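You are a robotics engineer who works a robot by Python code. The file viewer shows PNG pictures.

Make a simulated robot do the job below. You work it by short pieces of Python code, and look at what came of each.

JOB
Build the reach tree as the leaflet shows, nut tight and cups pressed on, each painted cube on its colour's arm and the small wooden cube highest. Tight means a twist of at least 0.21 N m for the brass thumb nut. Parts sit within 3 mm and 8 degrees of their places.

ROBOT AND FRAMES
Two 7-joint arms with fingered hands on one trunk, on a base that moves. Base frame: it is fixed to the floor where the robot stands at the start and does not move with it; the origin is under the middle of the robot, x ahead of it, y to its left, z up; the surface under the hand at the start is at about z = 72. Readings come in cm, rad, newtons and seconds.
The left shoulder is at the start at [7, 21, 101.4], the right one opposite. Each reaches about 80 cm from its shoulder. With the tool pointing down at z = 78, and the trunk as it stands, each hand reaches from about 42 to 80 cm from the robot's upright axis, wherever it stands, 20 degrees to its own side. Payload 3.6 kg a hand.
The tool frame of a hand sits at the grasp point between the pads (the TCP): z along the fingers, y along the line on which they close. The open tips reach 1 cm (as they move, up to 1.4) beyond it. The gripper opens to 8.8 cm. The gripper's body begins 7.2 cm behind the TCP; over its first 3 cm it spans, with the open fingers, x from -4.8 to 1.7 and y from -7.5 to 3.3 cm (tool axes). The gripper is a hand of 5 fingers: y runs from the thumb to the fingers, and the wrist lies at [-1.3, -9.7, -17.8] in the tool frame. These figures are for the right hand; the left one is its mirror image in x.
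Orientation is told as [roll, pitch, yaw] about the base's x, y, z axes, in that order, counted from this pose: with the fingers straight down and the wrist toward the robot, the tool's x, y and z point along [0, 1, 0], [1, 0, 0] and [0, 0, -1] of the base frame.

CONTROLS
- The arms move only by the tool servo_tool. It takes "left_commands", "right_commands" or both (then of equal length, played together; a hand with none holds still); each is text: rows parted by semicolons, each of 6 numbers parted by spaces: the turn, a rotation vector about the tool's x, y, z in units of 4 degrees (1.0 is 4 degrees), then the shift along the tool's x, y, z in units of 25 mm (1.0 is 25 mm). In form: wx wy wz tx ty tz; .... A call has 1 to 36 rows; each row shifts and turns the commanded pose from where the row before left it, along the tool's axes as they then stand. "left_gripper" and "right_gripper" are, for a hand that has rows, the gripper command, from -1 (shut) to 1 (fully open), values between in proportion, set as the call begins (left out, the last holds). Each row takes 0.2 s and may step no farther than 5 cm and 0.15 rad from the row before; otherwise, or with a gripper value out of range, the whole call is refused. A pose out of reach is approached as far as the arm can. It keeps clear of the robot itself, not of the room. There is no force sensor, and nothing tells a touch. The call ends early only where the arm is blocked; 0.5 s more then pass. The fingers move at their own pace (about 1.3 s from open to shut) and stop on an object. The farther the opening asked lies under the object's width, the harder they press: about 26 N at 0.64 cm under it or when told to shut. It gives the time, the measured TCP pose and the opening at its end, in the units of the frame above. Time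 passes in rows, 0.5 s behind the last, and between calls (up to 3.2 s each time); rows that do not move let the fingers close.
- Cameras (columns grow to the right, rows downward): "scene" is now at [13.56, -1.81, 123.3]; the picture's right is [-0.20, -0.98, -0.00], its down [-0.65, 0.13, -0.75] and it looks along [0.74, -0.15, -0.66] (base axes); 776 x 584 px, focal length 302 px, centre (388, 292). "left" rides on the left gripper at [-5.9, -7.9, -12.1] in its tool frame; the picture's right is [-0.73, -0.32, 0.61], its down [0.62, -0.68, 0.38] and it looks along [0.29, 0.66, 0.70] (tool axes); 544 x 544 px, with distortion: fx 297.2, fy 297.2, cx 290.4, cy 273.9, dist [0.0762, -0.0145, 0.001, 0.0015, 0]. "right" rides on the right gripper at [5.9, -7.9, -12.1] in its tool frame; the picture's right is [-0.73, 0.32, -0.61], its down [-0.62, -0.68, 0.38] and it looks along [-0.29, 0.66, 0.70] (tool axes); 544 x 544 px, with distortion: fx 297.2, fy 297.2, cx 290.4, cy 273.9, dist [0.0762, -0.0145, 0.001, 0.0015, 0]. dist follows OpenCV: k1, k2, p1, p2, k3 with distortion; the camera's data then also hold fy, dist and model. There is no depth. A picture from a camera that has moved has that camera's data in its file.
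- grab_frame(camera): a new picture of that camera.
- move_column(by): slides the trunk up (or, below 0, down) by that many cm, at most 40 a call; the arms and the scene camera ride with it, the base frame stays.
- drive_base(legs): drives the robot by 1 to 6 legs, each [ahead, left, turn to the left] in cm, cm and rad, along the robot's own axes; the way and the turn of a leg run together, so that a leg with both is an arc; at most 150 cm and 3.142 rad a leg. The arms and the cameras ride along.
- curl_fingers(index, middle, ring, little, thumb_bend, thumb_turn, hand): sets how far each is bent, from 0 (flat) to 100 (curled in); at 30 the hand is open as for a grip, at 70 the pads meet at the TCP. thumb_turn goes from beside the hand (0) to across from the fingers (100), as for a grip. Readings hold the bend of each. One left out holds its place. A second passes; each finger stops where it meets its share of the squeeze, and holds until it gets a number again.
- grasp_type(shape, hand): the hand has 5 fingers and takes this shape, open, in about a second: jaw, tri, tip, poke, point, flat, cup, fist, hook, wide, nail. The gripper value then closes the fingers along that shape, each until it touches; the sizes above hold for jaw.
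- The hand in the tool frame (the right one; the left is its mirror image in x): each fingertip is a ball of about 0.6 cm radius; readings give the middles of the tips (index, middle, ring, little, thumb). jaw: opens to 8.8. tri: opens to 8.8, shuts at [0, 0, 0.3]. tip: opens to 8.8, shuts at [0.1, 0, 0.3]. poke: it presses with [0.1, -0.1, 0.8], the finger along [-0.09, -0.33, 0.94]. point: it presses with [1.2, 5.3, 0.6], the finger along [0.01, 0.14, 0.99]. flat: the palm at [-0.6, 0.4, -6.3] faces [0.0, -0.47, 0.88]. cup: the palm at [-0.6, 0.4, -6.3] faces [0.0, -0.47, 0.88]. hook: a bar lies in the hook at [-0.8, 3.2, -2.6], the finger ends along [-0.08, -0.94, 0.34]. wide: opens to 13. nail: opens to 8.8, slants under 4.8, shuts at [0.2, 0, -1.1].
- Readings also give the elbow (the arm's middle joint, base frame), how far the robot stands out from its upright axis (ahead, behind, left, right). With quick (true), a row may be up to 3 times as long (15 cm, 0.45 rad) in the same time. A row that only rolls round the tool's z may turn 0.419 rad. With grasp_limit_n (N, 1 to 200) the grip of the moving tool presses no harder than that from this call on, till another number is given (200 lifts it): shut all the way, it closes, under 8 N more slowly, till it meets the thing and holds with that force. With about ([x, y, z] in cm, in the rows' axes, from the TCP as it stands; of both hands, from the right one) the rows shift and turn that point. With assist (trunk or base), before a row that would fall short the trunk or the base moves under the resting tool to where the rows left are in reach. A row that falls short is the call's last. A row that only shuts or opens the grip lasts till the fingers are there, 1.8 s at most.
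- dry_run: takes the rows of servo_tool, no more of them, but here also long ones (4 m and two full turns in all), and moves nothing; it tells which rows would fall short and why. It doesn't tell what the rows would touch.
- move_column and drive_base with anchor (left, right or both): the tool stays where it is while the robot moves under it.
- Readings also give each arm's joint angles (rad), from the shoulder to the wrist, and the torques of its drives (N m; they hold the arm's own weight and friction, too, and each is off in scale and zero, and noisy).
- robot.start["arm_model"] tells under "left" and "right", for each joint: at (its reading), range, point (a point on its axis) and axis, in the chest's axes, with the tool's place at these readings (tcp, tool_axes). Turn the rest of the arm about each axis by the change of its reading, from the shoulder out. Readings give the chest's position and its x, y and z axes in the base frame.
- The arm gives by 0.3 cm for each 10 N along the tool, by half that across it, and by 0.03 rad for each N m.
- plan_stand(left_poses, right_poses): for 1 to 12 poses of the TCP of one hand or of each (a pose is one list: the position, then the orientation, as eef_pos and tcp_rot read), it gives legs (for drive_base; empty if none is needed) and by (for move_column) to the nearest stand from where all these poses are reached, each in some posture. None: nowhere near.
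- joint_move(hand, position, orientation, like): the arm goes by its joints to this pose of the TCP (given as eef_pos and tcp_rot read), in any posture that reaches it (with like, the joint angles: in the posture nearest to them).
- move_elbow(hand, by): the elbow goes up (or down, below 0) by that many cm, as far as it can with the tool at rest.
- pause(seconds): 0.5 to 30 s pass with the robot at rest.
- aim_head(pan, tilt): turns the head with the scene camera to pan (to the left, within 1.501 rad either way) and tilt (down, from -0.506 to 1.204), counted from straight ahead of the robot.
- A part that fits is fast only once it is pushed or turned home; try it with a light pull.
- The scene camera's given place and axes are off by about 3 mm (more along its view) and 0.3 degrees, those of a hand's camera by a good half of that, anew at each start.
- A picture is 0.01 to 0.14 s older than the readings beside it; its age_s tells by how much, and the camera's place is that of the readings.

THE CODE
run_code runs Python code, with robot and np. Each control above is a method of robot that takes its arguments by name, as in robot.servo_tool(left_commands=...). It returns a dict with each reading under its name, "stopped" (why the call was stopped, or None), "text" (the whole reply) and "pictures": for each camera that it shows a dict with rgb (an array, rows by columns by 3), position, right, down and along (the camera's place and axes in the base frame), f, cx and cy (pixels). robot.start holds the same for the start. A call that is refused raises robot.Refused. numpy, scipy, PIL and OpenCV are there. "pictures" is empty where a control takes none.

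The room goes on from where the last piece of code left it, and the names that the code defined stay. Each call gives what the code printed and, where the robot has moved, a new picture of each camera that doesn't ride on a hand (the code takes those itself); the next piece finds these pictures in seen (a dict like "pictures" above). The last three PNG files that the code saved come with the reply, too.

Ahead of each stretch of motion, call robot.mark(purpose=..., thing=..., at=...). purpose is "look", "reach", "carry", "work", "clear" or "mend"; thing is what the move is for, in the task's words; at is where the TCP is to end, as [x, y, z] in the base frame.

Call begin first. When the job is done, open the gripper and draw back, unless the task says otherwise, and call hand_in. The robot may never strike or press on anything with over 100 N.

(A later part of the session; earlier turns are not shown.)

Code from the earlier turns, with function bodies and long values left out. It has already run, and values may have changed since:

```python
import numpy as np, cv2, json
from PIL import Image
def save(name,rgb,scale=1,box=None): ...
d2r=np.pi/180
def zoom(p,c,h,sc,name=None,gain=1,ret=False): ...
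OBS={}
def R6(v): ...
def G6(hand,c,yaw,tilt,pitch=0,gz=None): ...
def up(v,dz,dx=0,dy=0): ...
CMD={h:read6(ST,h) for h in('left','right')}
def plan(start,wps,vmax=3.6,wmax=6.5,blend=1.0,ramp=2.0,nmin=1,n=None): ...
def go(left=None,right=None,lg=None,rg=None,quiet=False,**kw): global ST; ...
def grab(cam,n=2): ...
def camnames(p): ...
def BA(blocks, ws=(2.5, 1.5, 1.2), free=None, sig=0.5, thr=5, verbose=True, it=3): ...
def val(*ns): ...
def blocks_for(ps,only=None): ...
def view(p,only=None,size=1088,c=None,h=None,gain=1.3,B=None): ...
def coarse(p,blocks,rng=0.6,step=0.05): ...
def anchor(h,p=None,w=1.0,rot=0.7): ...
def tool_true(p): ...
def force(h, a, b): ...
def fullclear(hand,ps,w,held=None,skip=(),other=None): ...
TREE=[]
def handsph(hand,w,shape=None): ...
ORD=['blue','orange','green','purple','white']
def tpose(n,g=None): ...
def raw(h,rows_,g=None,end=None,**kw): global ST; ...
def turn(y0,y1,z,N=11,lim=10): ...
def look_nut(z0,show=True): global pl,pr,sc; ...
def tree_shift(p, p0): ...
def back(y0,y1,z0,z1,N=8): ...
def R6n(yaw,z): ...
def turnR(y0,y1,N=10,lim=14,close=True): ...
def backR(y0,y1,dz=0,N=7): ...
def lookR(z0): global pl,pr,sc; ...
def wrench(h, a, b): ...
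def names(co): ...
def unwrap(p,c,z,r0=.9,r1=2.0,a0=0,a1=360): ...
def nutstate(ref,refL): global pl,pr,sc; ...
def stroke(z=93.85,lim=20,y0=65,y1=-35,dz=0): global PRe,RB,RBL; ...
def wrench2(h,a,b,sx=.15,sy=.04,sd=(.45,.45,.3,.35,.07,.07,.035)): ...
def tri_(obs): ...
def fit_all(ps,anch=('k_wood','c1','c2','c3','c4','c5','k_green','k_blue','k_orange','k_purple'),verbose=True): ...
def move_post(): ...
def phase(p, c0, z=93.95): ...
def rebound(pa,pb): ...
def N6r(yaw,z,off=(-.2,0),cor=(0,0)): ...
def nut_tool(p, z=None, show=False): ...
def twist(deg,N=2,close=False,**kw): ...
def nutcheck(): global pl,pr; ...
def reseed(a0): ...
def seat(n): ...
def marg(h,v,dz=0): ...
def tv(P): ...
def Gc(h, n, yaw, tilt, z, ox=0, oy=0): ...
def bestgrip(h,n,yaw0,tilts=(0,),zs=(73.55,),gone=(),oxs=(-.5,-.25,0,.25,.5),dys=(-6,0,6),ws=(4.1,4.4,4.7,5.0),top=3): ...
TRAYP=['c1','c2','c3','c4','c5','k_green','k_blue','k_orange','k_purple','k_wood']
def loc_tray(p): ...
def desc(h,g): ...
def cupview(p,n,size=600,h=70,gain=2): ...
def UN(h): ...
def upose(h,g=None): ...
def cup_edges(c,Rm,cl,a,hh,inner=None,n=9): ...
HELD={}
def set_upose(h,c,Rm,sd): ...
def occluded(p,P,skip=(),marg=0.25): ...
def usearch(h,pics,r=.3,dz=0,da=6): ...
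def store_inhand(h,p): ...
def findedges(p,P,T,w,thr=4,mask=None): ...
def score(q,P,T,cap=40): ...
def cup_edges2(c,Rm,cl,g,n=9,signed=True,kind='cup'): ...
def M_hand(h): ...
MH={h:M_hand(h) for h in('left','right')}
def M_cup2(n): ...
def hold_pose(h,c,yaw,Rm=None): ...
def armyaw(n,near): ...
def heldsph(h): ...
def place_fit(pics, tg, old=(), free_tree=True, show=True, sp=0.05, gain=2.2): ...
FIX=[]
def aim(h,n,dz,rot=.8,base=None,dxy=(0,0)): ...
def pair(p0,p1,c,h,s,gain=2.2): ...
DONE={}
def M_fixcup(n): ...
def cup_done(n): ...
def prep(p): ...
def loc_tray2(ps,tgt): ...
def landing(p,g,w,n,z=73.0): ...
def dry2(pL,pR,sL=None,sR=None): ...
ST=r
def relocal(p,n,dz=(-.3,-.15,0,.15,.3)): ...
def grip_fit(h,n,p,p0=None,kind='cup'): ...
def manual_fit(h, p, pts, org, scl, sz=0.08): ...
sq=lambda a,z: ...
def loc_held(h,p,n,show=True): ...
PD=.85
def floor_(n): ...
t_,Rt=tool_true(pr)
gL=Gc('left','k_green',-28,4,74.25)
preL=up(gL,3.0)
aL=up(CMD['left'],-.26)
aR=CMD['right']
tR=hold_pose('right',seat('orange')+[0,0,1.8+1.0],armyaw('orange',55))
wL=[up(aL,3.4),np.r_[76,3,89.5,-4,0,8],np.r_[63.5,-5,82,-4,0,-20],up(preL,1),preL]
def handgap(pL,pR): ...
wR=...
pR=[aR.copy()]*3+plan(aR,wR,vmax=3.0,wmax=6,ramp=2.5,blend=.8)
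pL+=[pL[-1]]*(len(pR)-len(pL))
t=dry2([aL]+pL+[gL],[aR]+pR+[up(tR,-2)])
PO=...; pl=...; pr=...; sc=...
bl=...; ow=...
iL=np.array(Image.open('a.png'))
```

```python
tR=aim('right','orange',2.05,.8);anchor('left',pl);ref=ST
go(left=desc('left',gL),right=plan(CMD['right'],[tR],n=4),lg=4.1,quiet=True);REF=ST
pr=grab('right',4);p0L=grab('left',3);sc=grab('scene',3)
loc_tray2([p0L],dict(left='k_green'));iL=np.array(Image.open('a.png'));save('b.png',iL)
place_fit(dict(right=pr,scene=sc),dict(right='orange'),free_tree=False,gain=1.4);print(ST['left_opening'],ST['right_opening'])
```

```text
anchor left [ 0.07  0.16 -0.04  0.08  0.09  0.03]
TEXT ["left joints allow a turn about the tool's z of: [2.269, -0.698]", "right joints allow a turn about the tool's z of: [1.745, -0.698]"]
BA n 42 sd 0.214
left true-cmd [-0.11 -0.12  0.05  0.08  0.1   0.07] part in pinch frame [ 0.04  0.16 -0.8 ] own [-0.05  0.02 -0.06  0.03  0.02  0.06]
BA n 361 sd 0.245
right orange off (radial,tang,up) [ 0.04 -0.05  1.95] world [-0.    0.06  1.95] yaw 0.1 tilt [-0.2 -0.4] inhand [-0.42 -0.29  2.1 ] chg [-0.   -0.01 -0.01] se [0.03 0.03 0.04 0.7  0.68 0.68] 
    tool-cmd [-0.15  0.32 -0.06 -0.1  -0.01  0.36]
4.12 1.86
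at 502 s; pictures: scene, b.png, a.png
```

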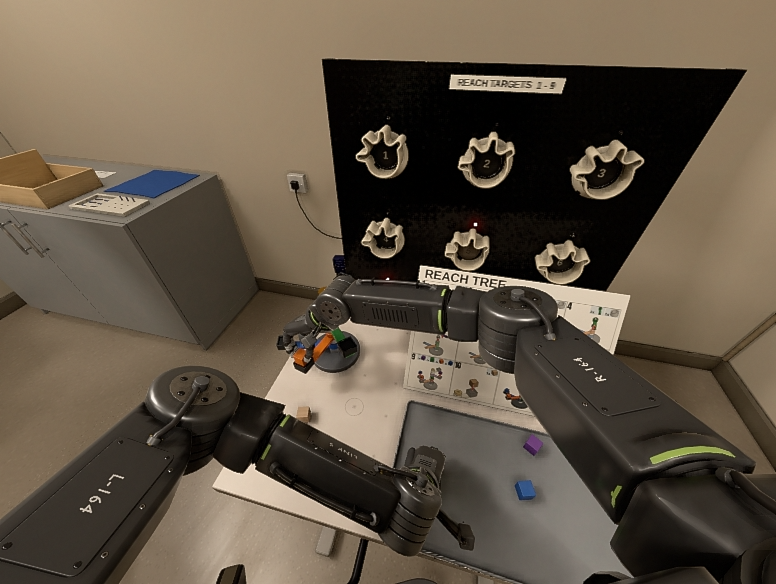

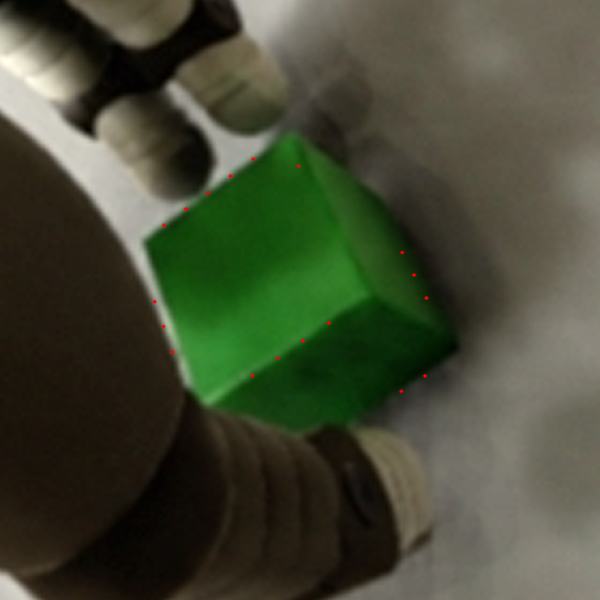

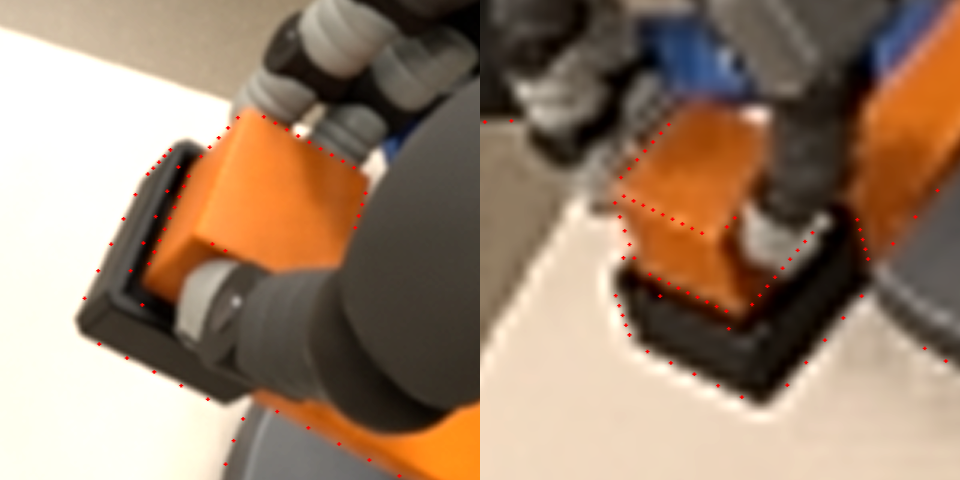

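```python
b=CMD['right'].copy();a=CMD['left'].copy()
go(left=[a]*6,right=[up(b,-.3,0,-.04),up(b,-.62,0,-.04),up(b,-.82,0,-.04),up(b,-.9,0,-.04)],lg=0,quiet=True)
print(force('right',REF,ST),ST['left_opening'],ST['left_fingertips'],ST['right_opening'])
pr=grab('right',4);pl=grab('left',4);sc=grab('scene',3)
save('b.png',grip_fit('left','k_green',pl,p0L,'cube'))
place_fit(dict(right=pr,scene=sc),dict(right='orange'),free_tree=False,gain=1.4)
```

```text
TEXT ["left joints allow a turn about the tool's z of: [2.269, -0.698]", "right joints allow a turn about the tool's z of: [1.745, -0.698]"]
[-0.8 -0.8  4.5] 1.84 [[-0.67, 1.5, 0.42], [0.79, 1.51, 0.29], [2.14, -0.59, -5.11], [3.01, -0.63, -5.58], [0.02, -1.73, 0.16]] 1.92
left search [-0.24  0.    0.    0.  ]
BA n 32 sd 0.42
 in tool [ 0.22 -0.17  2.23] pose [ 58.71 -10.21  72.36   1.16   0.49 -28.77] hand [ 58.83 -10.35  74.6   -3.93   0.09 -27.92]
BA n 328 sd 0.244
right orange off (radial,tang,up) [ 0.04 -0.01  1.2 ] world [-0.03  0.03  1.2 ] yaw -0.2 tilt [ 0.7 -1.2] inhand [-0.41 -0.24  2.09] chg [ 0.01  0.05 -0.02] se [0.04 0.04 0.04 0.82 0.86 0.89] 
    tool-cmd [-0.21  0.29  0.07 -0.05 -0.13  0.37]
at 504 s; pictures: scene, b.png, a.png
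```

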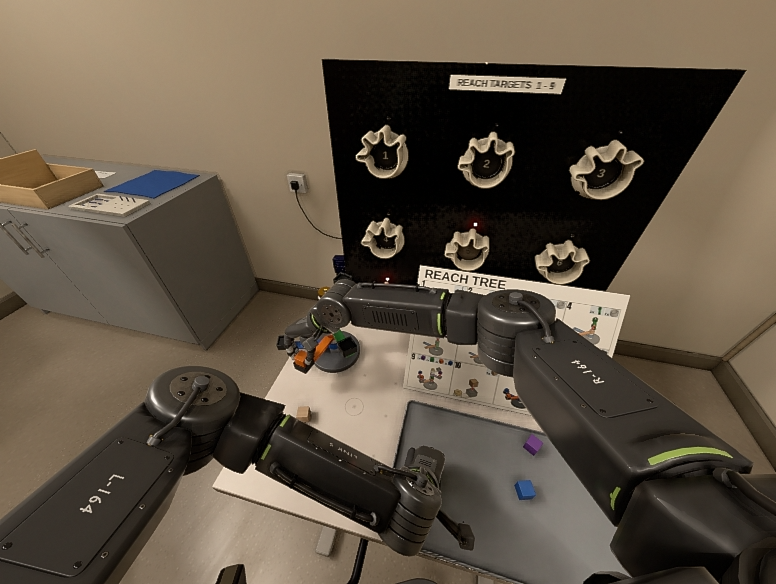

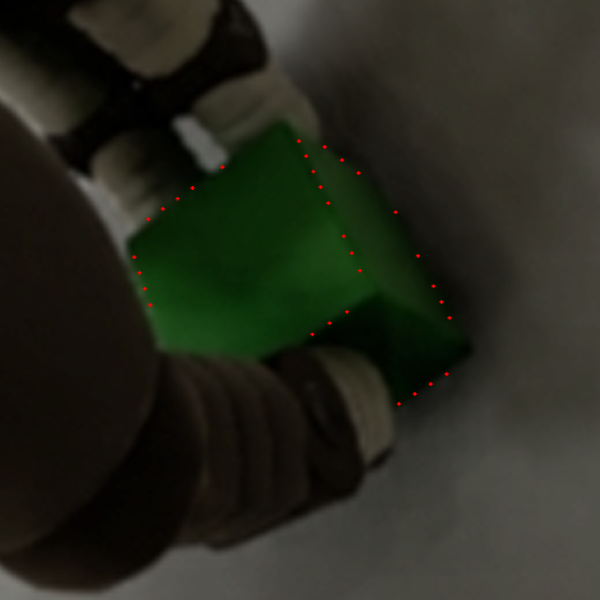

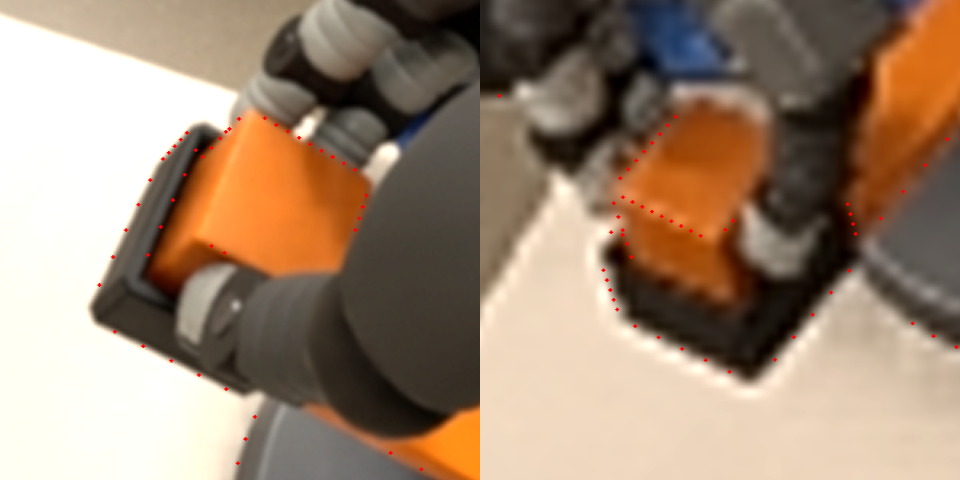

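```python
robot.mark(purpose='clear',thing='orange cube',at=up(CMD['right'],3)[:3].tolist())
b=up(CMD['right'],.12);PB=pr
go(right=[b]*4,rg=4.2,quiet=True);print(ST['right_opening'],force('right',REF,ST))
pr=grab('right',4);sc=grab('scene',3)
place_fit(dict(right=pr,scene=sc),dict(right='orange'),free_tree=False,gain=1.4,sp=.3)
save('b.png',pair(PB,pr,(258,345),50,6,1.5))
```

```text
TEXT ["right joints allow a turn about the tool's z of: [1.745, -0.698]"]
4.15 [-0.1  0.2 -0. ]
BA n 324 sd 0.256
right orange off (radial,tang,up) [-0.02 -0.08  1.09] world [0.07 0.05 1.09] yaw -0.1 tilt [ 0.7 -1.3] inhand [-0.44 -0.15  2.1 ] chg [-0.03  0.09  0.01] se [0.08 0.06 0.1  1.01 0.8  0.71] 
    tool-cmd [-0.18  0.26 -0.14 -0.12  0.06  0.53]
at 506 s; pictures: scene, a.png, b.png
```

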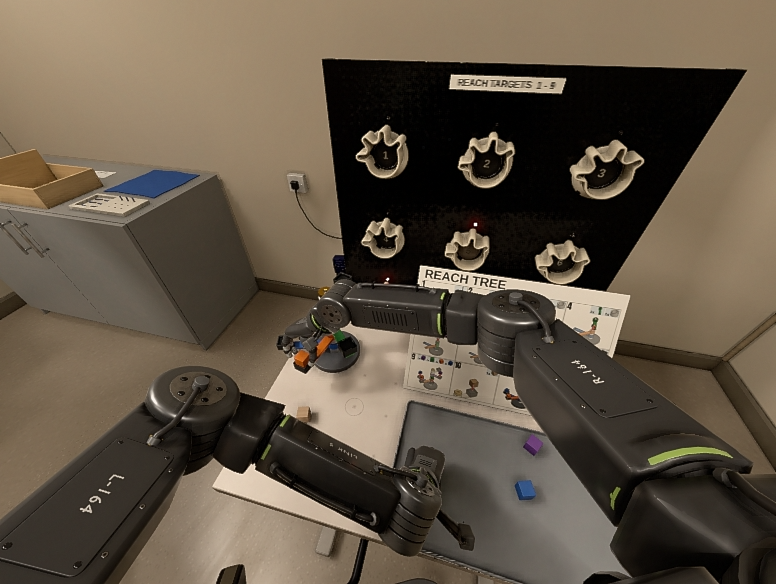

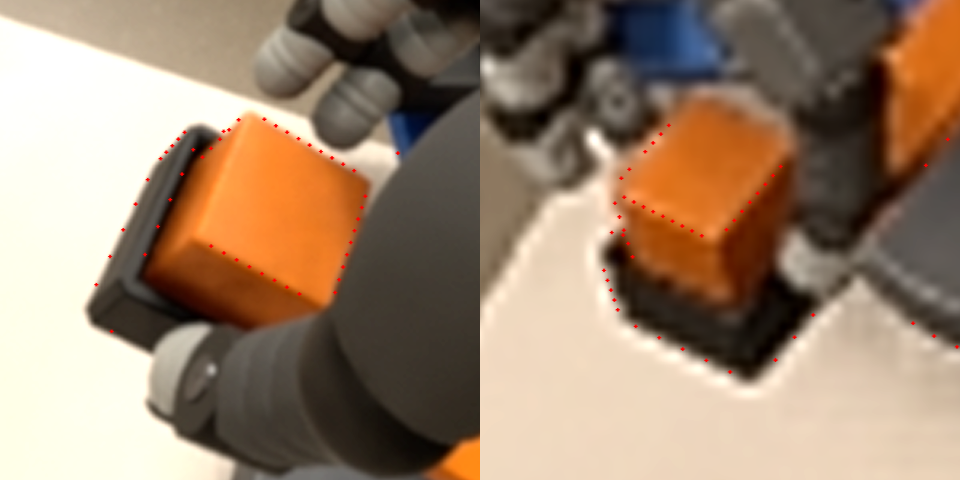

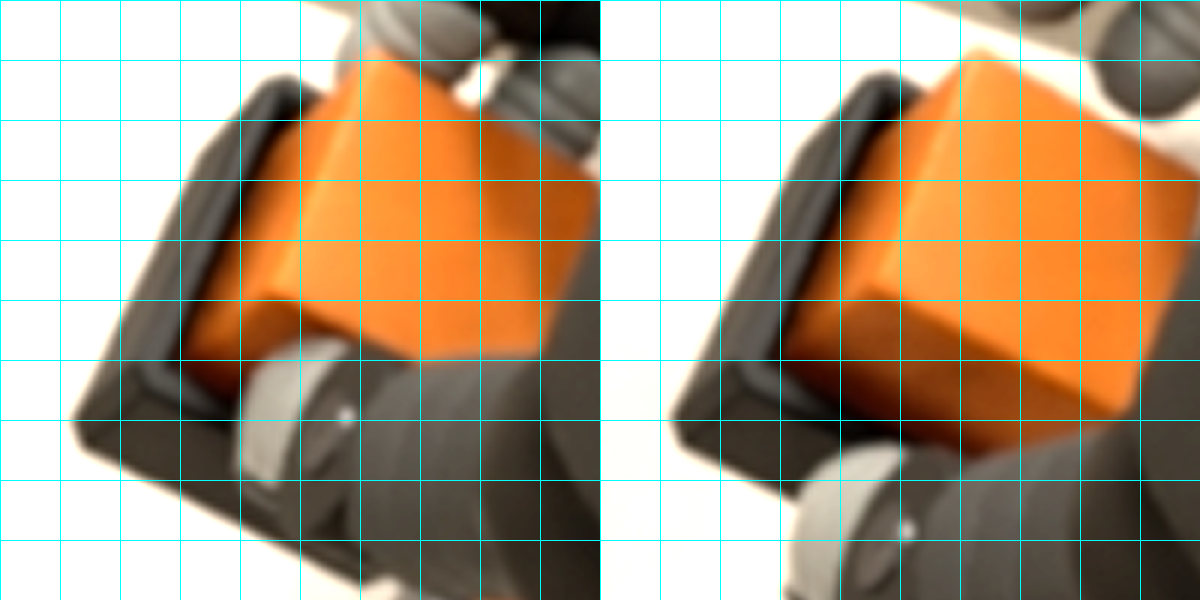

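```python
PD=.66
def cube_done(n):
    c,Rm=tpose(n);OBS['cube_'+n]=('b',floor_(n)+[0,0,1.22],Rm,np.array([1.22]*3));DONE[n]='cube'
cube_done('orange');PO=dict(right=pr,scene=sc)
anchor('left',pl)
gR=Gc('right','k_purple',33.8,0,74.22);preR=up(gR,3.0);aR=CMD['right'];aL=CMD['left']
tL=hold_pose('left',seat('green')+[0,0,2.8],armyaw('green',-66));print(tL.round(2))
wR=[up(aR,3.4),np.r_[81,6,92,10,0,49],np.r_[76,-9,91,6,0,44],np.r_[66,-26,83,1,0,36],up(preR,1.2,0,.8),preR]
wL=[up(aL,3.6),np.r_[65,-3,84,-4,0,-38],np.r_[77,4,91.5,-4,0,-56],up(tL,2.4,-2.2,.3),up(tL,1.1),tL]
pR=plan(aR,wR,vmax=3.4,ramp=2.5,blend=.8);pL0=plan(aL,wL,vmax=3.0,ramp=2.5,blend=.8)
for d in(6,8,10,12):
    pL=[aL.copy()]*d+pL0;pR_=pR+[pR[-1]]*(len(pL)-len(pR));print(d,len(pL),min(handgap(pL,pR_)))
pL=[aL.copy()]*10+pL0;pR+=[pR[-1]]*(len(pL)-len(pR))
print(fullclear('left',pL[11:],1.9,heldsph('left'),other=pR[11:]),fullclear('right',pR,4.2,other=pL),[marg('right',v) for v in pR[:21]],[marg('left',v) for v in pL0],sep='\n');print(dry2(pL+[up(tL,-1.8)],pR+[gR]))
```

```text
anchor left [-0.09 -0.09  0.01  0.07  0.08  0.07]
[ 84.61   3.44  88.86  -4.72  -0.89 -65.65]
6 22 7.2
8 24 8.0
10 26 8.6
12 28 9.4
[(1.02, 'cup_green', 'held', 14), (2.1, 'green_stud', 'held', 14), (2.28, 'table', 'held', 0), (2.73, 'green_bar', 'held', 14), (3.18, 't_nut', 'palm', 14)]
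[(0.82, 'cube_orange', 'index', 0), (1.31, 'cup_orange', 'nail', 0), (2.0, 'k_purple', 'nail', 20), (2.72, 'white_hub', 'curled', 2), (2.83, 't_nut', 'palm', 2)]
[0.6, 0.63, 0.7, 0.76, 0.75, 0.74, 0.69, 0.61, 0.53, 0.47, 0.41, 0.36, 0.31, 0.28, 0.27, 0.26, 0.28, 0.32, 0.37, 0.42, 0.43]
[0.25, 0.25, 0.28, 0.34, 0.39, 0.42, 0.43, 0.46, 0.52, 0.58, 0.67, 0.74, 0.73, 0.71, 0.7, 0.7]
every row is in reach
at 506 s; pictures: scene
```

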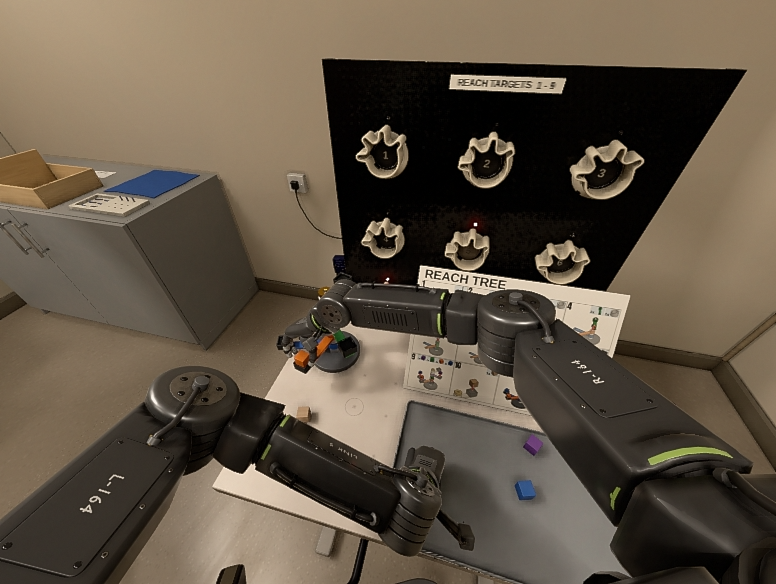

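```python
pL=[aL.copy()]*8+pL0;pR=pR[:len(pL)]
robot.mark(purpose='carry',thing='green cube',at=tL[:3].tolist())
go(left=pL,right=pR);print(ST['left_opening'],ST['left_fingertips'])
pr=grab('right',3);pl=grab('left',4);sc=grab('scene',3)
loc_tray2([pr],dict(right='k_purple'));save('b.png',np.hstack([np.array(Image.open('a.png'))[:544,:544],pl['rgb']]))
place_fit(dict(left=pl,scene=sc),dict(left='green'),list(PO.values()),sp=.07,gain=1.8)
```

```text
TEXT ["left joints allow a turn about the tool's z of: [0.698, -0.349]", "right joints allow a turn about the tool's z of: [0.0, 0.0]"]
left at [ 84.7    3.53  88.81  -4.76  -0.97 -65.78] err [ 0.09  0.09 -0.05 -0.03 -0.09 -0.13] open 1.8 
   q [1.525, 0.356, -1.854, 1.279, 2.009, -0.682, -0.497] elbow [62.43, 33.06, 114.76]
right at [ 62.87 -32.68  77.48   0.06   0.23  34.21] err [-0.08  0.05 -0.04  0.06  0.23  0.41] open 4.08 
   q [1.138, 1.667, -1.991, 2.091, 0.866, -0.195, 0.283] elbow [37.47, -49.69, 116.02]
stopped None t 510.9 chest [28.0, 1.43, 116.89]
1.8 [[-0.73, 1.46, 0.29], [0.6, 1.4, 0.23], [2.1, -0.35, -5.56], [3.09, -0.51, -5.91], [-0.01, -1.9, 0.28]]
BA n 50 sd 0.307
right true-cmd [-0.16  0.1   0.07  0.1   0.02  0.48] part in pinch frame [ 0.07 -0.18 -3.79] own [ 0.03 -0.17 -0.03 -0.18  0.01  0.03]
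BA n 820 sd 0.276
left green off (radial,tang,up) [ 0.09 -0.12  2.83] world [-0.13  0.08  2.83] yaw 0.8 tilt [0.8 2. ] inhand [ 0.14 -0.33  2.16] chg [-0.08 -0.16 -0.06] se [0.02 0.02 0.04 0.95 0.55 0.63] 
    tool-cmd [ 0.03 -0.08 -0.06 -0.05 -0.2  -0.13]
at 511 s; pictures: scene, b.png, a.png
```

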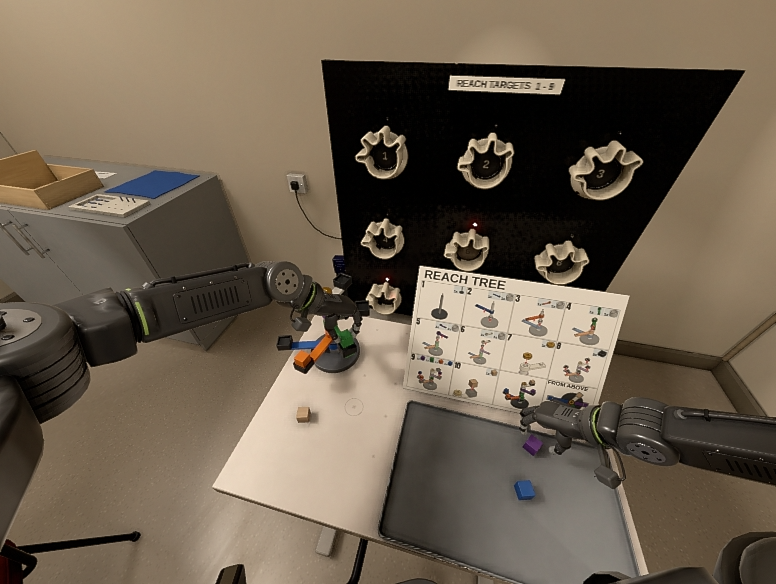

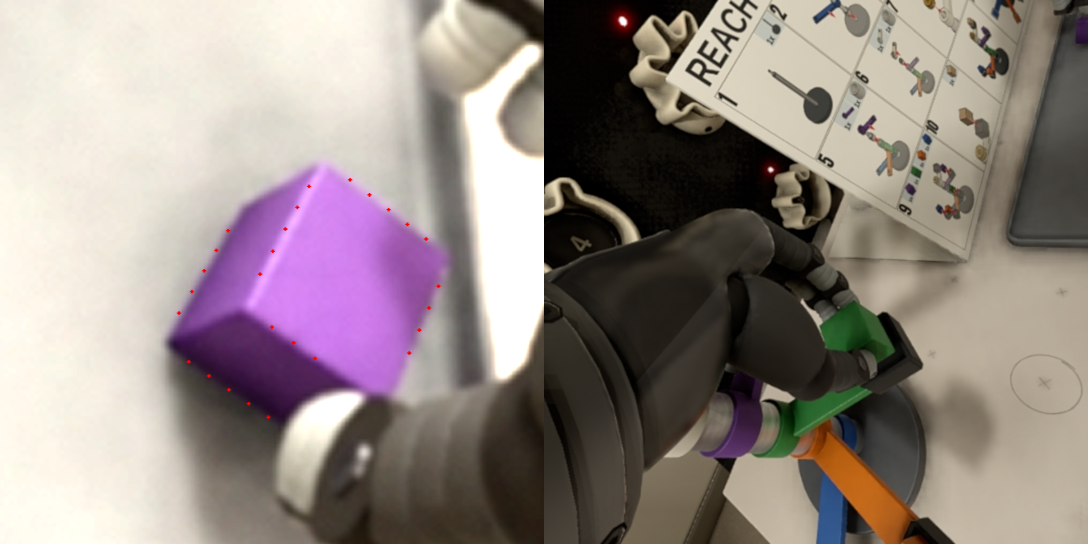

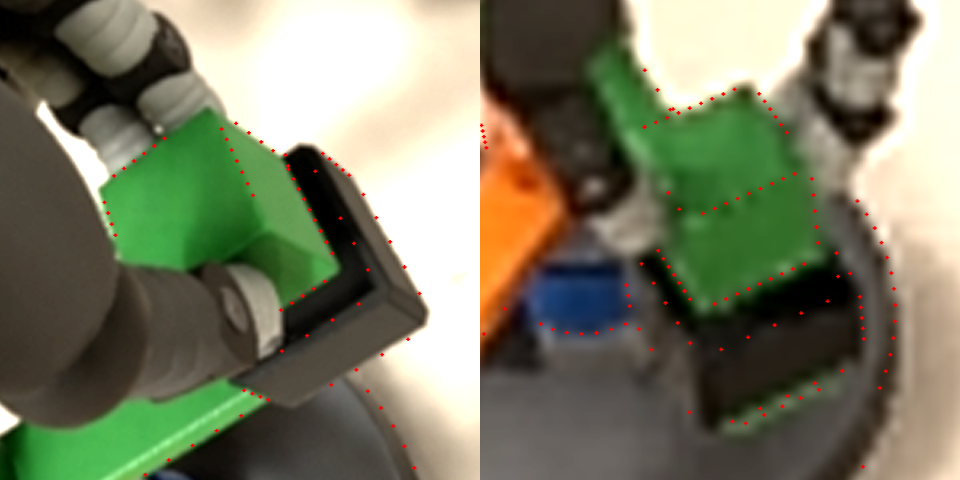

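```python
tL=aim('left','green',2.05,.8);anchor('right',pr)
go(right=desc('right',gR),left=plan(CMD['left'],[tL],n=4),quiet=True);REF=ST
pl=grab('left',4);p0R=grab('right',3);sc=grab('scene',3)
loc_tray2([p0R],dict(right='k_purple'));save('b.png',np.array(Image.open('a.png')))
place_fit(dict(left=pl,scene=sc),dict(left='green'),free_tree=False,gain=1.8);print(ST['left_opening'],ST['right_opening'])
```

```text
anchor right [-0.14  0.09  0.04  0.09  0.08  0.46]
TEXT ["left joints allow a turn about the tool's z of: [0.698, -0.175]", "right joints allow a turn about the tool's z of: [0.0, 0.0]"]
BA n 44 sd 0.431
right true-cmd [ 0.12  0.09 -0.08  0.29  0.12 -0.13] part in pinch frame [-0.15 -0.01 -0.64] own [-0.01 -0.12  0.02 -0.08  0.03 -0.1 ]
BA n 532 sd 0.297
left green off (radial,tang,up) [0.02 0.09 2.03] world [ 0.02 -0.09  2.03] yaw 0.4 tilt [-0.5  0.1] inhand [ 0.1  -0.3   2.17] chg [-0.04  0.03  0.01] se [0.02 0.02 0.03 0.83 0.5  0.56] 
    tool-cmd [ 0.08 -0.13 -0.09 -0.19 -0.12 -0.01]
1.73 4.08
at 513 s; pictures: scene, b.png, a.png
```

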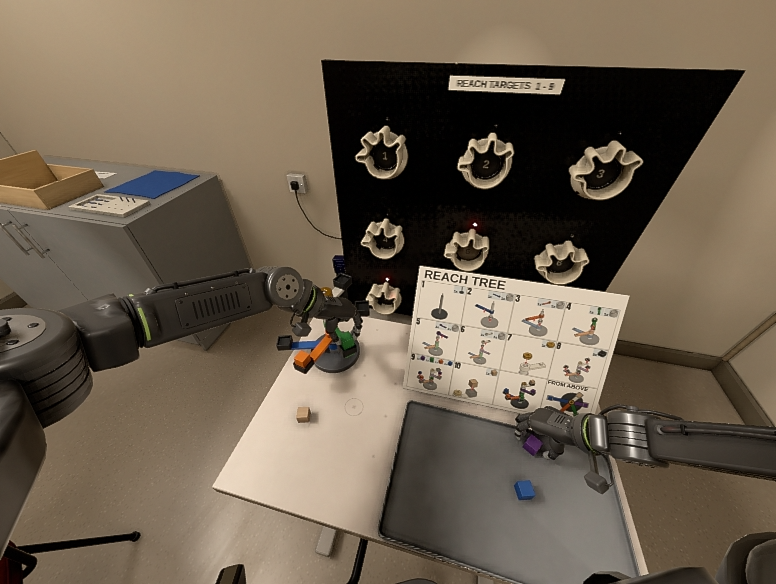

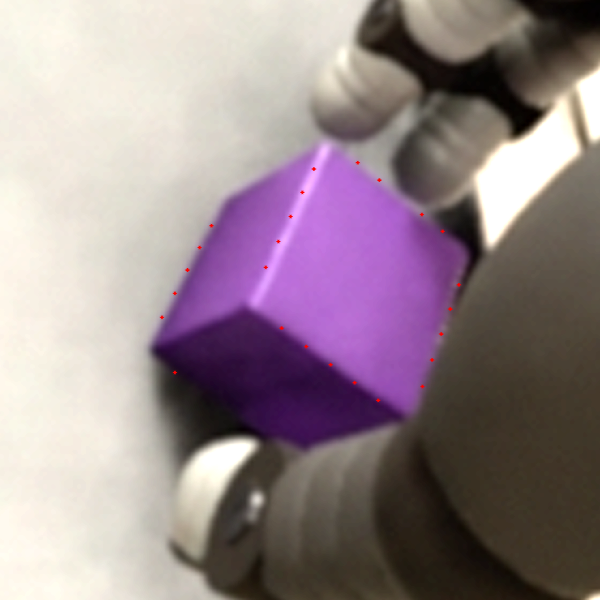

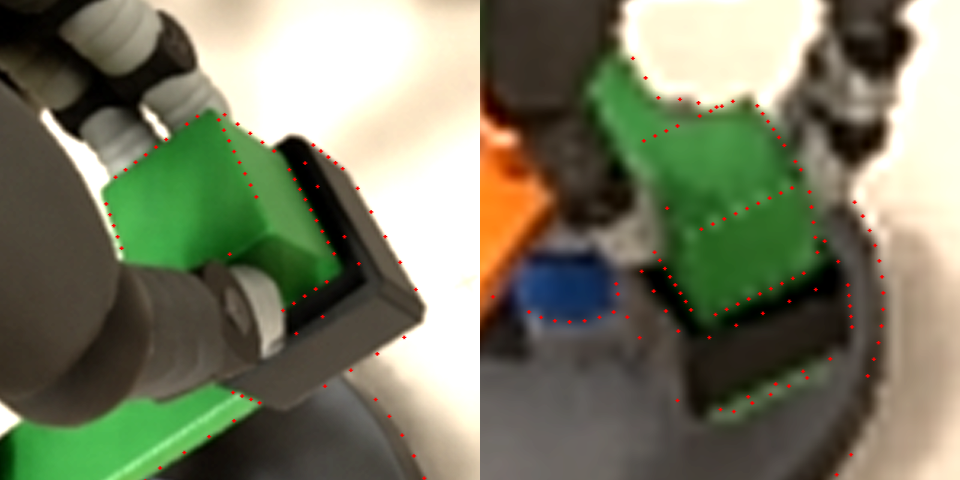

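```python
b=CMD['left'].copy();a=CMD['right'].copy()
go(right=[a]*6,left=[up(b,-.3,0,.07),up(b,-.62,0,.07),up(b,-.84,0,.07),up(b,-.93,0,.07)],rg=0,quiet=True)
print(force('left',REF,ST),ST['right_opening'],ST['right_fingertips'],ST['left_opening'])
pr=grab('right',4);pl=grab('left',4);sc=grab('scene',3)
save('b.png',grip_fit('right','k_purple',pr,p0R,'cube'))
place_fit(dict(left=pl,scene=sc),dict(left='green'),free_tree=False,gain=1.8)
```

```text
TEXT ["left joints allow a turn about the tool's z of: [0.698, -0.175]", "right joints allow a turn about the tool's z of: [0.0, 0.0]"]
[0.3 0.2 1. ] 1.87 [[0.66, 1.32, 0.47], [-0.74, 1.43, 0.28], [-2.13, -0.51, -5.0], [-3.01, -0.69, -5.52], [-0.07, -1.94, 0.19]] 1.95
right search [-0.18 -0.24  0.    6.  ]
BA n 39 sd 0.192
 in tool [-0.17 -0.47  2.07] pose [ 62.8  -33.03  72.36  -1.45  -0.35  39.21] hand [ 63.1  -32.63  74.44   0.26   0.12  33.68]
BA n 460 sd 0.291
left green off (radial,tang,up) [-0.02  0.05  1.26] world [ 0.03 -0.04  1.26] yaw 1.7 tilt [-0.9 -1.5] inhand [ 0.11 -0.23  2.16] chg [ 0.01  0.07 -0.01] se [0.03 0.03 0.03 0.62 0.55 0.69] 
    tool-cmd [ 0.06 -0.09  0.07 -0.21 -0.07 -0.12]
at 514 s; pictures: scene, b.png, a.png
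```

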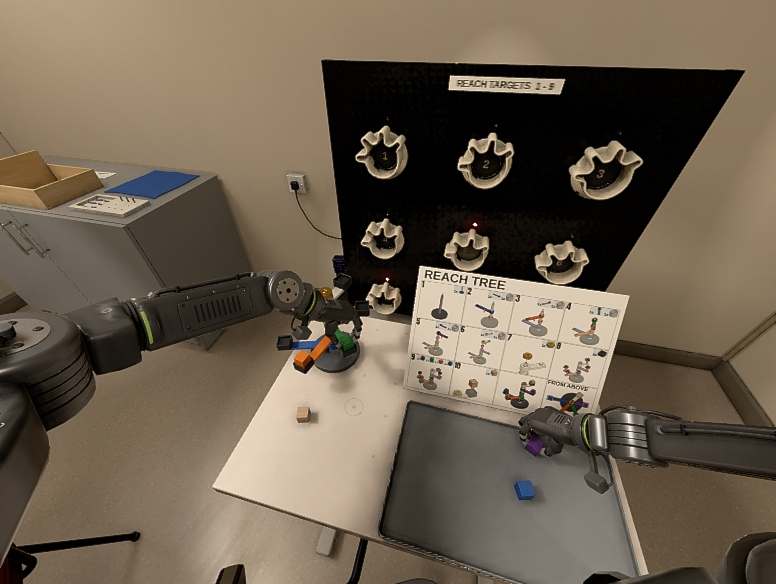

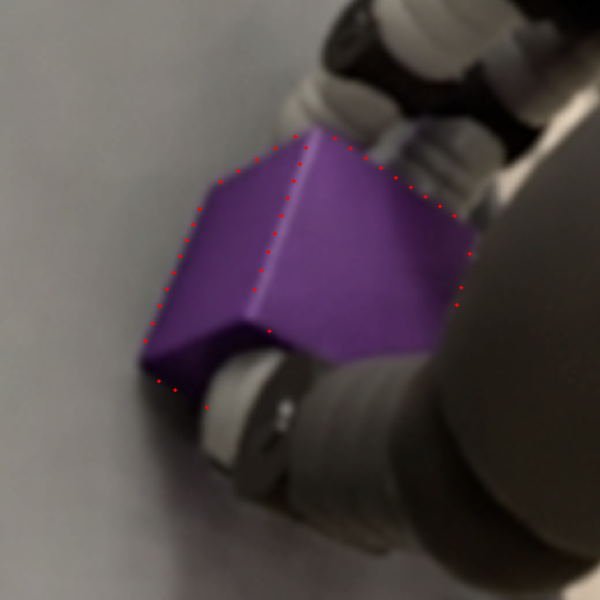

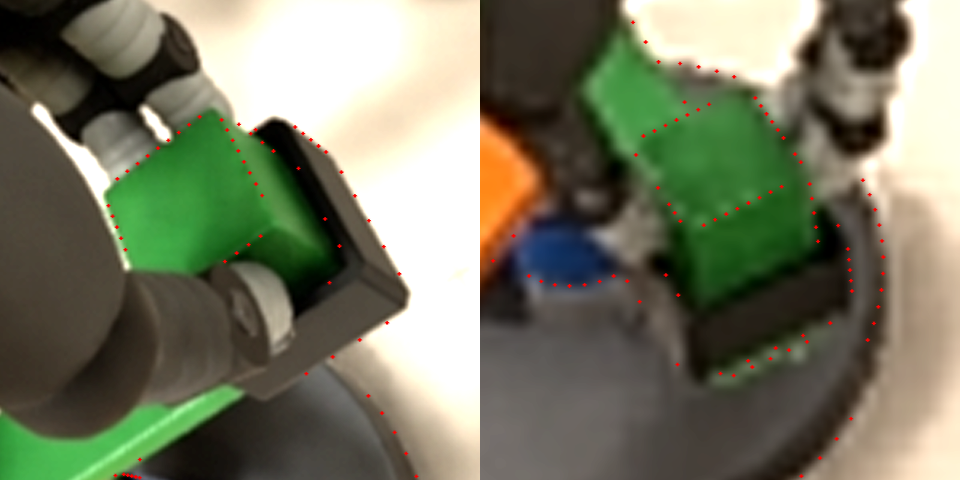

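```python
cube_done('green');anchor('right',pr)
def Gp(h,n,yaw,tilt,pitch,z,ox=0,oy=0):
    a=yaw*d2r;c=val(n+'x',n+'y')+ox*np.array([-np.sin(a),np.cos(a)])+oy*np.array([np.cos(a),np.sin(a)]);return G6(h,(*c,z),yaw,tilt,pitch)
for pitch in(0,4,7,10):
    for yaw in(-93.5,-88):
        v=Gp('left','k_blue',yaw,0,pitch,74.1);print(pitch,yaw,marg('left',v),marg('left',up(v,3)),end=' | ')
gL=Gp('left','k_blue',-92,0,6,74.1);print(gL,(gL[:3]+np.array([[0,1.7,.3],[0,-1.8,.25]])@R6(gL).T).round(2));preL=up(gL,3.0)
aL=up(CMD['left'],.05);aR=CMD['right']
tR=hold_pose('right',seat('purple')+[0,0,2.8],armyaw('purple',-5));print(tR.round(2))
wL=[up(aL,3.4),np.r_[76,6,91,-3,0,-68],np.r_[63,2,86,0,-2,-76],np.r_[56.5,-14,81,0,-5,-88],up(preL,1.2,0,2),preL]
wL[-3][3:]=(preL[3:]*.8+wL[-4][3:]*.2)
wR=[up(aR,3.8),np.r_[66,-26,83,0,0,28],np.r_[76,-12,92,0,0,12],up(tR,2.8,-5,-2.5),up(tR,1.1),tR]
pR0=plan(aR,wR,vmax=3.2,ramp=2.5,blend=.8);pL=plan(aL,wL,vmax=2.4,ramp=2.5,blend=1.0);print(len(pR0),len(pL))
pR=pR0+[pR0[-1]]*(len(pL)-len(pR0));print(handgap(pL,pR))
print(fullclear('left',pL,4.2,other=pR),fullclear('right',pR[1:],1.9,heldsph('right'),other=pL[1:]),[marg('right',v) for v in pR0],[marg('left',v) for v in pL],sep='\n');print(dry2([aL]+pL+[gL],[aR]+pR+[up(tR,-1.7)]))
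```

```text
anchor right [ 0.1   0.04 -0.08  0.22  0.17 -0.1 ]
0 -93.5 0.05 0.06 | 0 -88 0.06 0.07 | 4 -93.5 0.09 0.1 | 4 -88 0.1 0.11 | 7 -93.5 0.12 0.13 | 7 -88 0.13 0.14 | 10 -93.5 0.15 0.16 | 10 -88 0.16 0.17 | [ 55.56269177 -27.28986428  74.39835657   0.          -6.         -92.        ] [[ 55.5  -29.01  74.28]
 [ 55.62 -25.53  73.96]]
[ 92.98  -0.62  92.31   1.66  -0.4  -11.47]
20 28
[35.7, 35.1, 33.4, 30.6, 27.3, 24.0, 20.7, 17.5, 15.0, 13.0, 10.8, 10.1, 9.7, 9.5, 10.3, 11.8, 13.0, 14.5, 15.7, 16.6, 17.3, 18.0, 18.7, 19.6, 20.7, 21.9, 22.7, 22.9]
[(0.83, 'cube_green', 'thumb', 0), (1.16, 'cup_green', 'nail', 0), (1.75, 'k_blue', 'nail', 27), (2.82, 'cup_purple', 'curled', 0), (2.83, 'green_stud', 'thumb', 0)]
[(0.9, 'cup_purple', 'held', 18), (2.1, 'purple_stud', 'held', 18), (2.43, 'table', 'held', 0), (2.55, 'cup_white', 'index', 18), (2.64, 'rim0', 'held', 0)]
[0.5, 0.45, 0.38, 0.3, 0.24, 0.2, 0.18, 0.18, 0.19, 0.22, 0.26, 0.33, 0.39, 0.38, 0.37, 0.36, 0.38, 0.39, 0.4, 0.4]
[0.75, 0.74, 0.73, 0.73, 0.73, 0.74, 0.73, 0.65, 0.58, 0.51, 0.45, 0.4, 0.37, 0.37, 0.39, 0.42, 0.46, 0.5, 0.55, 0.59, 0.53, 0.47, 0.4, 0.33, 0.25, 0.18, 0.14, 0.13]
every row is in reach
at 514 s; pictures: scene
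```

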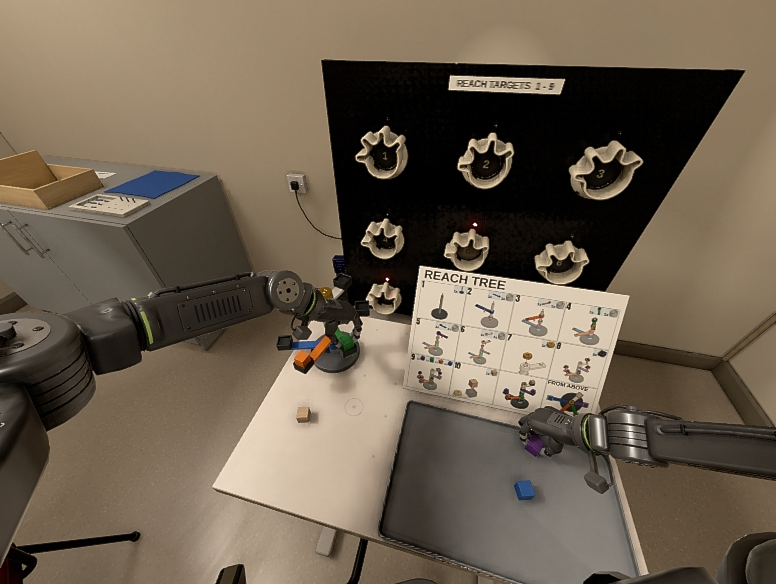

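```python
robot.mark(purpose='clear',thing='green cube',at=up(aL,3.4)[:3].tolist())
go(left=[aL]*4,lg=4.1,quiet=True);print(ST['left_opening']);PO=dict(left=grab('left',4),scene=grab('scene',3));save('c.png',zoom(PO['left'],(325,345),65,4.5,gain=1.8)[0])
if ST['left_opening']>3.5:
    robot.mark(purpose='carry',thing='purple cube',at=tR[:3].tolist())
    go(left=pL,right=pR);print(ST['right_opening'],ST['right_fingertips'])
    pr=grab('right',4);pl=grab('left',3);sc=grab('scene',3)
    for p in PO.values():
        prep(p);bl=blocks_for([p],['stand']+TREE+FIX);coarse(p,bl,.4);ow=camnames(p)[1];BA(bl,ws=(2,1.5),free=lambda k:k in ow,verbose=False)
    loc_tray2([pl],dict(left='k_blue'));save('b.png',np.hstack([np.array(Image.open('a.png'))[:544,:544],pr['rgb']]))
    place_fit(dict(right=pr,scene=sc),dict(right='purple'),list(PO.values()),sp=.07,gain=1.8)
```

```text
TEXT ["left joints allow a turn about the tool's z of: [0.698, -0.175]"]
4.09
TEXT ["left joints allow a turn about the tool's z of: [0.175, -0.349]", "right joints allow a turn about the tool's z of: [0.873, -1.92]"]
left at [ 55.63 -27.12  77.53   0.17  -5.96 -92.19] err [ 0.07  0.17  0.13  0.17  0.04 -0.19] open 4.11 
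   q [0.976, -0.293, -1.798, 1.333, 0.951, -0.667, 0.096] elbow [57.26, 13.0, 100.32]
right at [ 92.91  -0.79  92.39   1.66  -0.4  -11.75] err [-0.07 -0.17  0.08  0.    0.   -0.27] open 1.65 
   q [1.621, 0.309, -1.878, 1.339, 1.005, -1.155, 1.525] elbow [66.63, -23.98, 117.5]
stopped None t 522.4 chest [28.16, 1.35, 116.92]
1.65 [[0.66, 1.32, 0.47], [-0.83, 1.48, 0.26], [-2.12, -0.42, -5.48], [-3.08, -0.5, -6.04], [-0.06, -1.98, 0.36]]
BA n 27 sd 0.29
left true-cmd [-0.04 -0.04  0.07  0.01 -0.08 -0.18] part in pinch frame [-0.05  0.04 -3.67] own [-0.02  0.02 -0.06  0.03 -0.02  0.01]
BA n 977 sd 0.274
right purple off (radial,tang,up) [ 0.1  -0.14  2.72] world [-0.15 -0.08  2.72] yaw -2.2 tilt [-0.5  0.2] inhand [-0.16 -0.55  2.04] chg [ 0.01 -0.08 -0.03] se [0.02 0.02 0.04 0.32 0.76 0.52] 
    tool-cmd [ 0.11 -0.11 -0.15 -0.07 -0.15 -0.16]
at 522 s; pictures: scene, c.png, b.png, a.png
```

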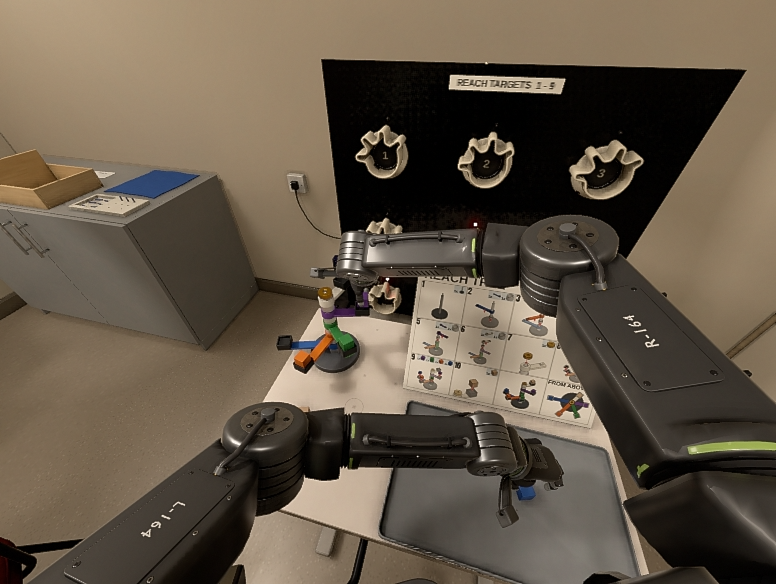

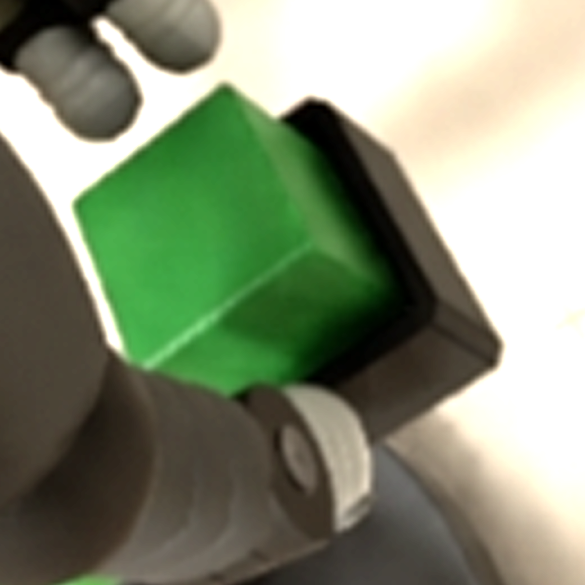

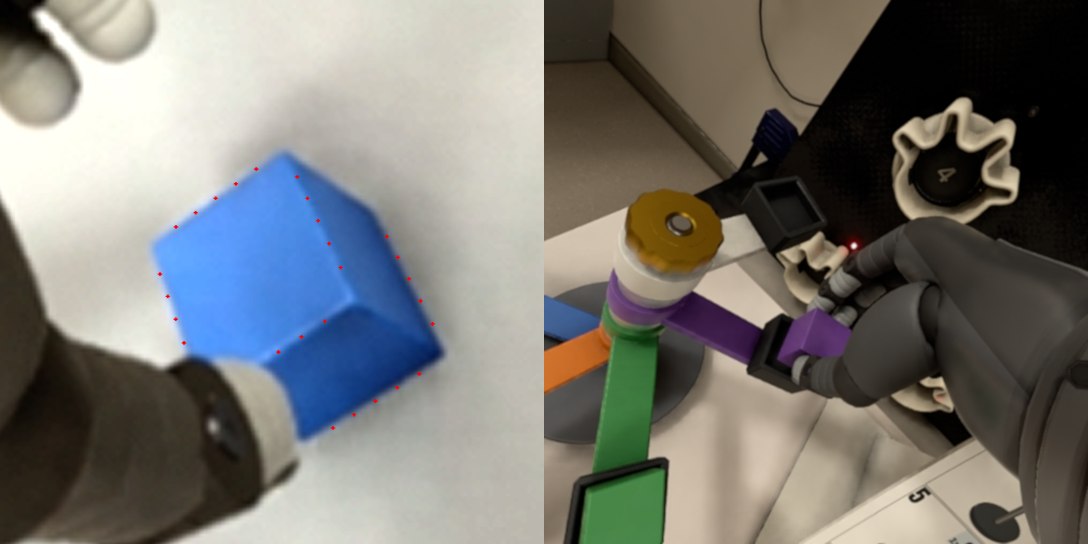

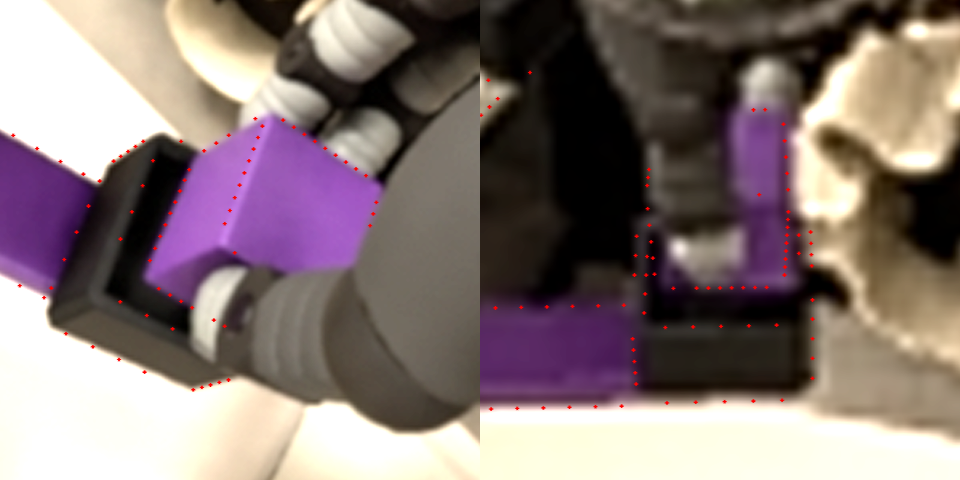

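```python
tR=aim('right','purple',2.05,.85);anchor('left',pl)
go(left=desc('left',gL),right=plan(CMD['right'],[tR],n=4),quiet=True);REF=ST
pr=grab('right',4);p0L=grab('left',3);sc=grab('scene',3)
loc_tray2([p0L],dict(left='k_blue'));save('b.png',np.array(Image.open('a.png')))
place_fit(dict(right=pr,scene=sc),dict(right='purple'),free_tree=False,gain=1.8);print(ST['left_opening'],ST['right_opening'],ST['left_elbow'])
```

```text
anchor left [-0.01  0.02  0.09  0.06 -0.04 -0.18]
TEXT ["left joints allow a turn about the tool's z of: [0.0, 0.0]", "right joints allow a turn about the tool's z of: [1.047, -1.745]"]
BA n 27 sd 0.415
left true-cmd [-0.04 -0.06 -0.06  0.13 -0.1  -0.22] part in pinch frame [-0.06  0.04 -0.54] own [ 0.06  0.02 -0.04  0.03 -0.05  0.01]
BA n 610 sd 0.295
right purple off (radial,tang,up) [-0.01  0.02  2.14] world [0.03 0.01 2.14] yaw -0.6 tilt [ 0.1 -0.1] inhand [-0.17 -0.54  2.05] chg [-0.01  0.01  0.01] se [0.03 0.02 0.04 0.33 1.02 0.61] 
    tool-cmd [ 0.12 -0.09 -0.04  0.12 -0.44 -0.  ]
4.11 1.65 [54.63, 12.8, 97.13]
at 524 s; pictures: scene, b.png, a.png
```

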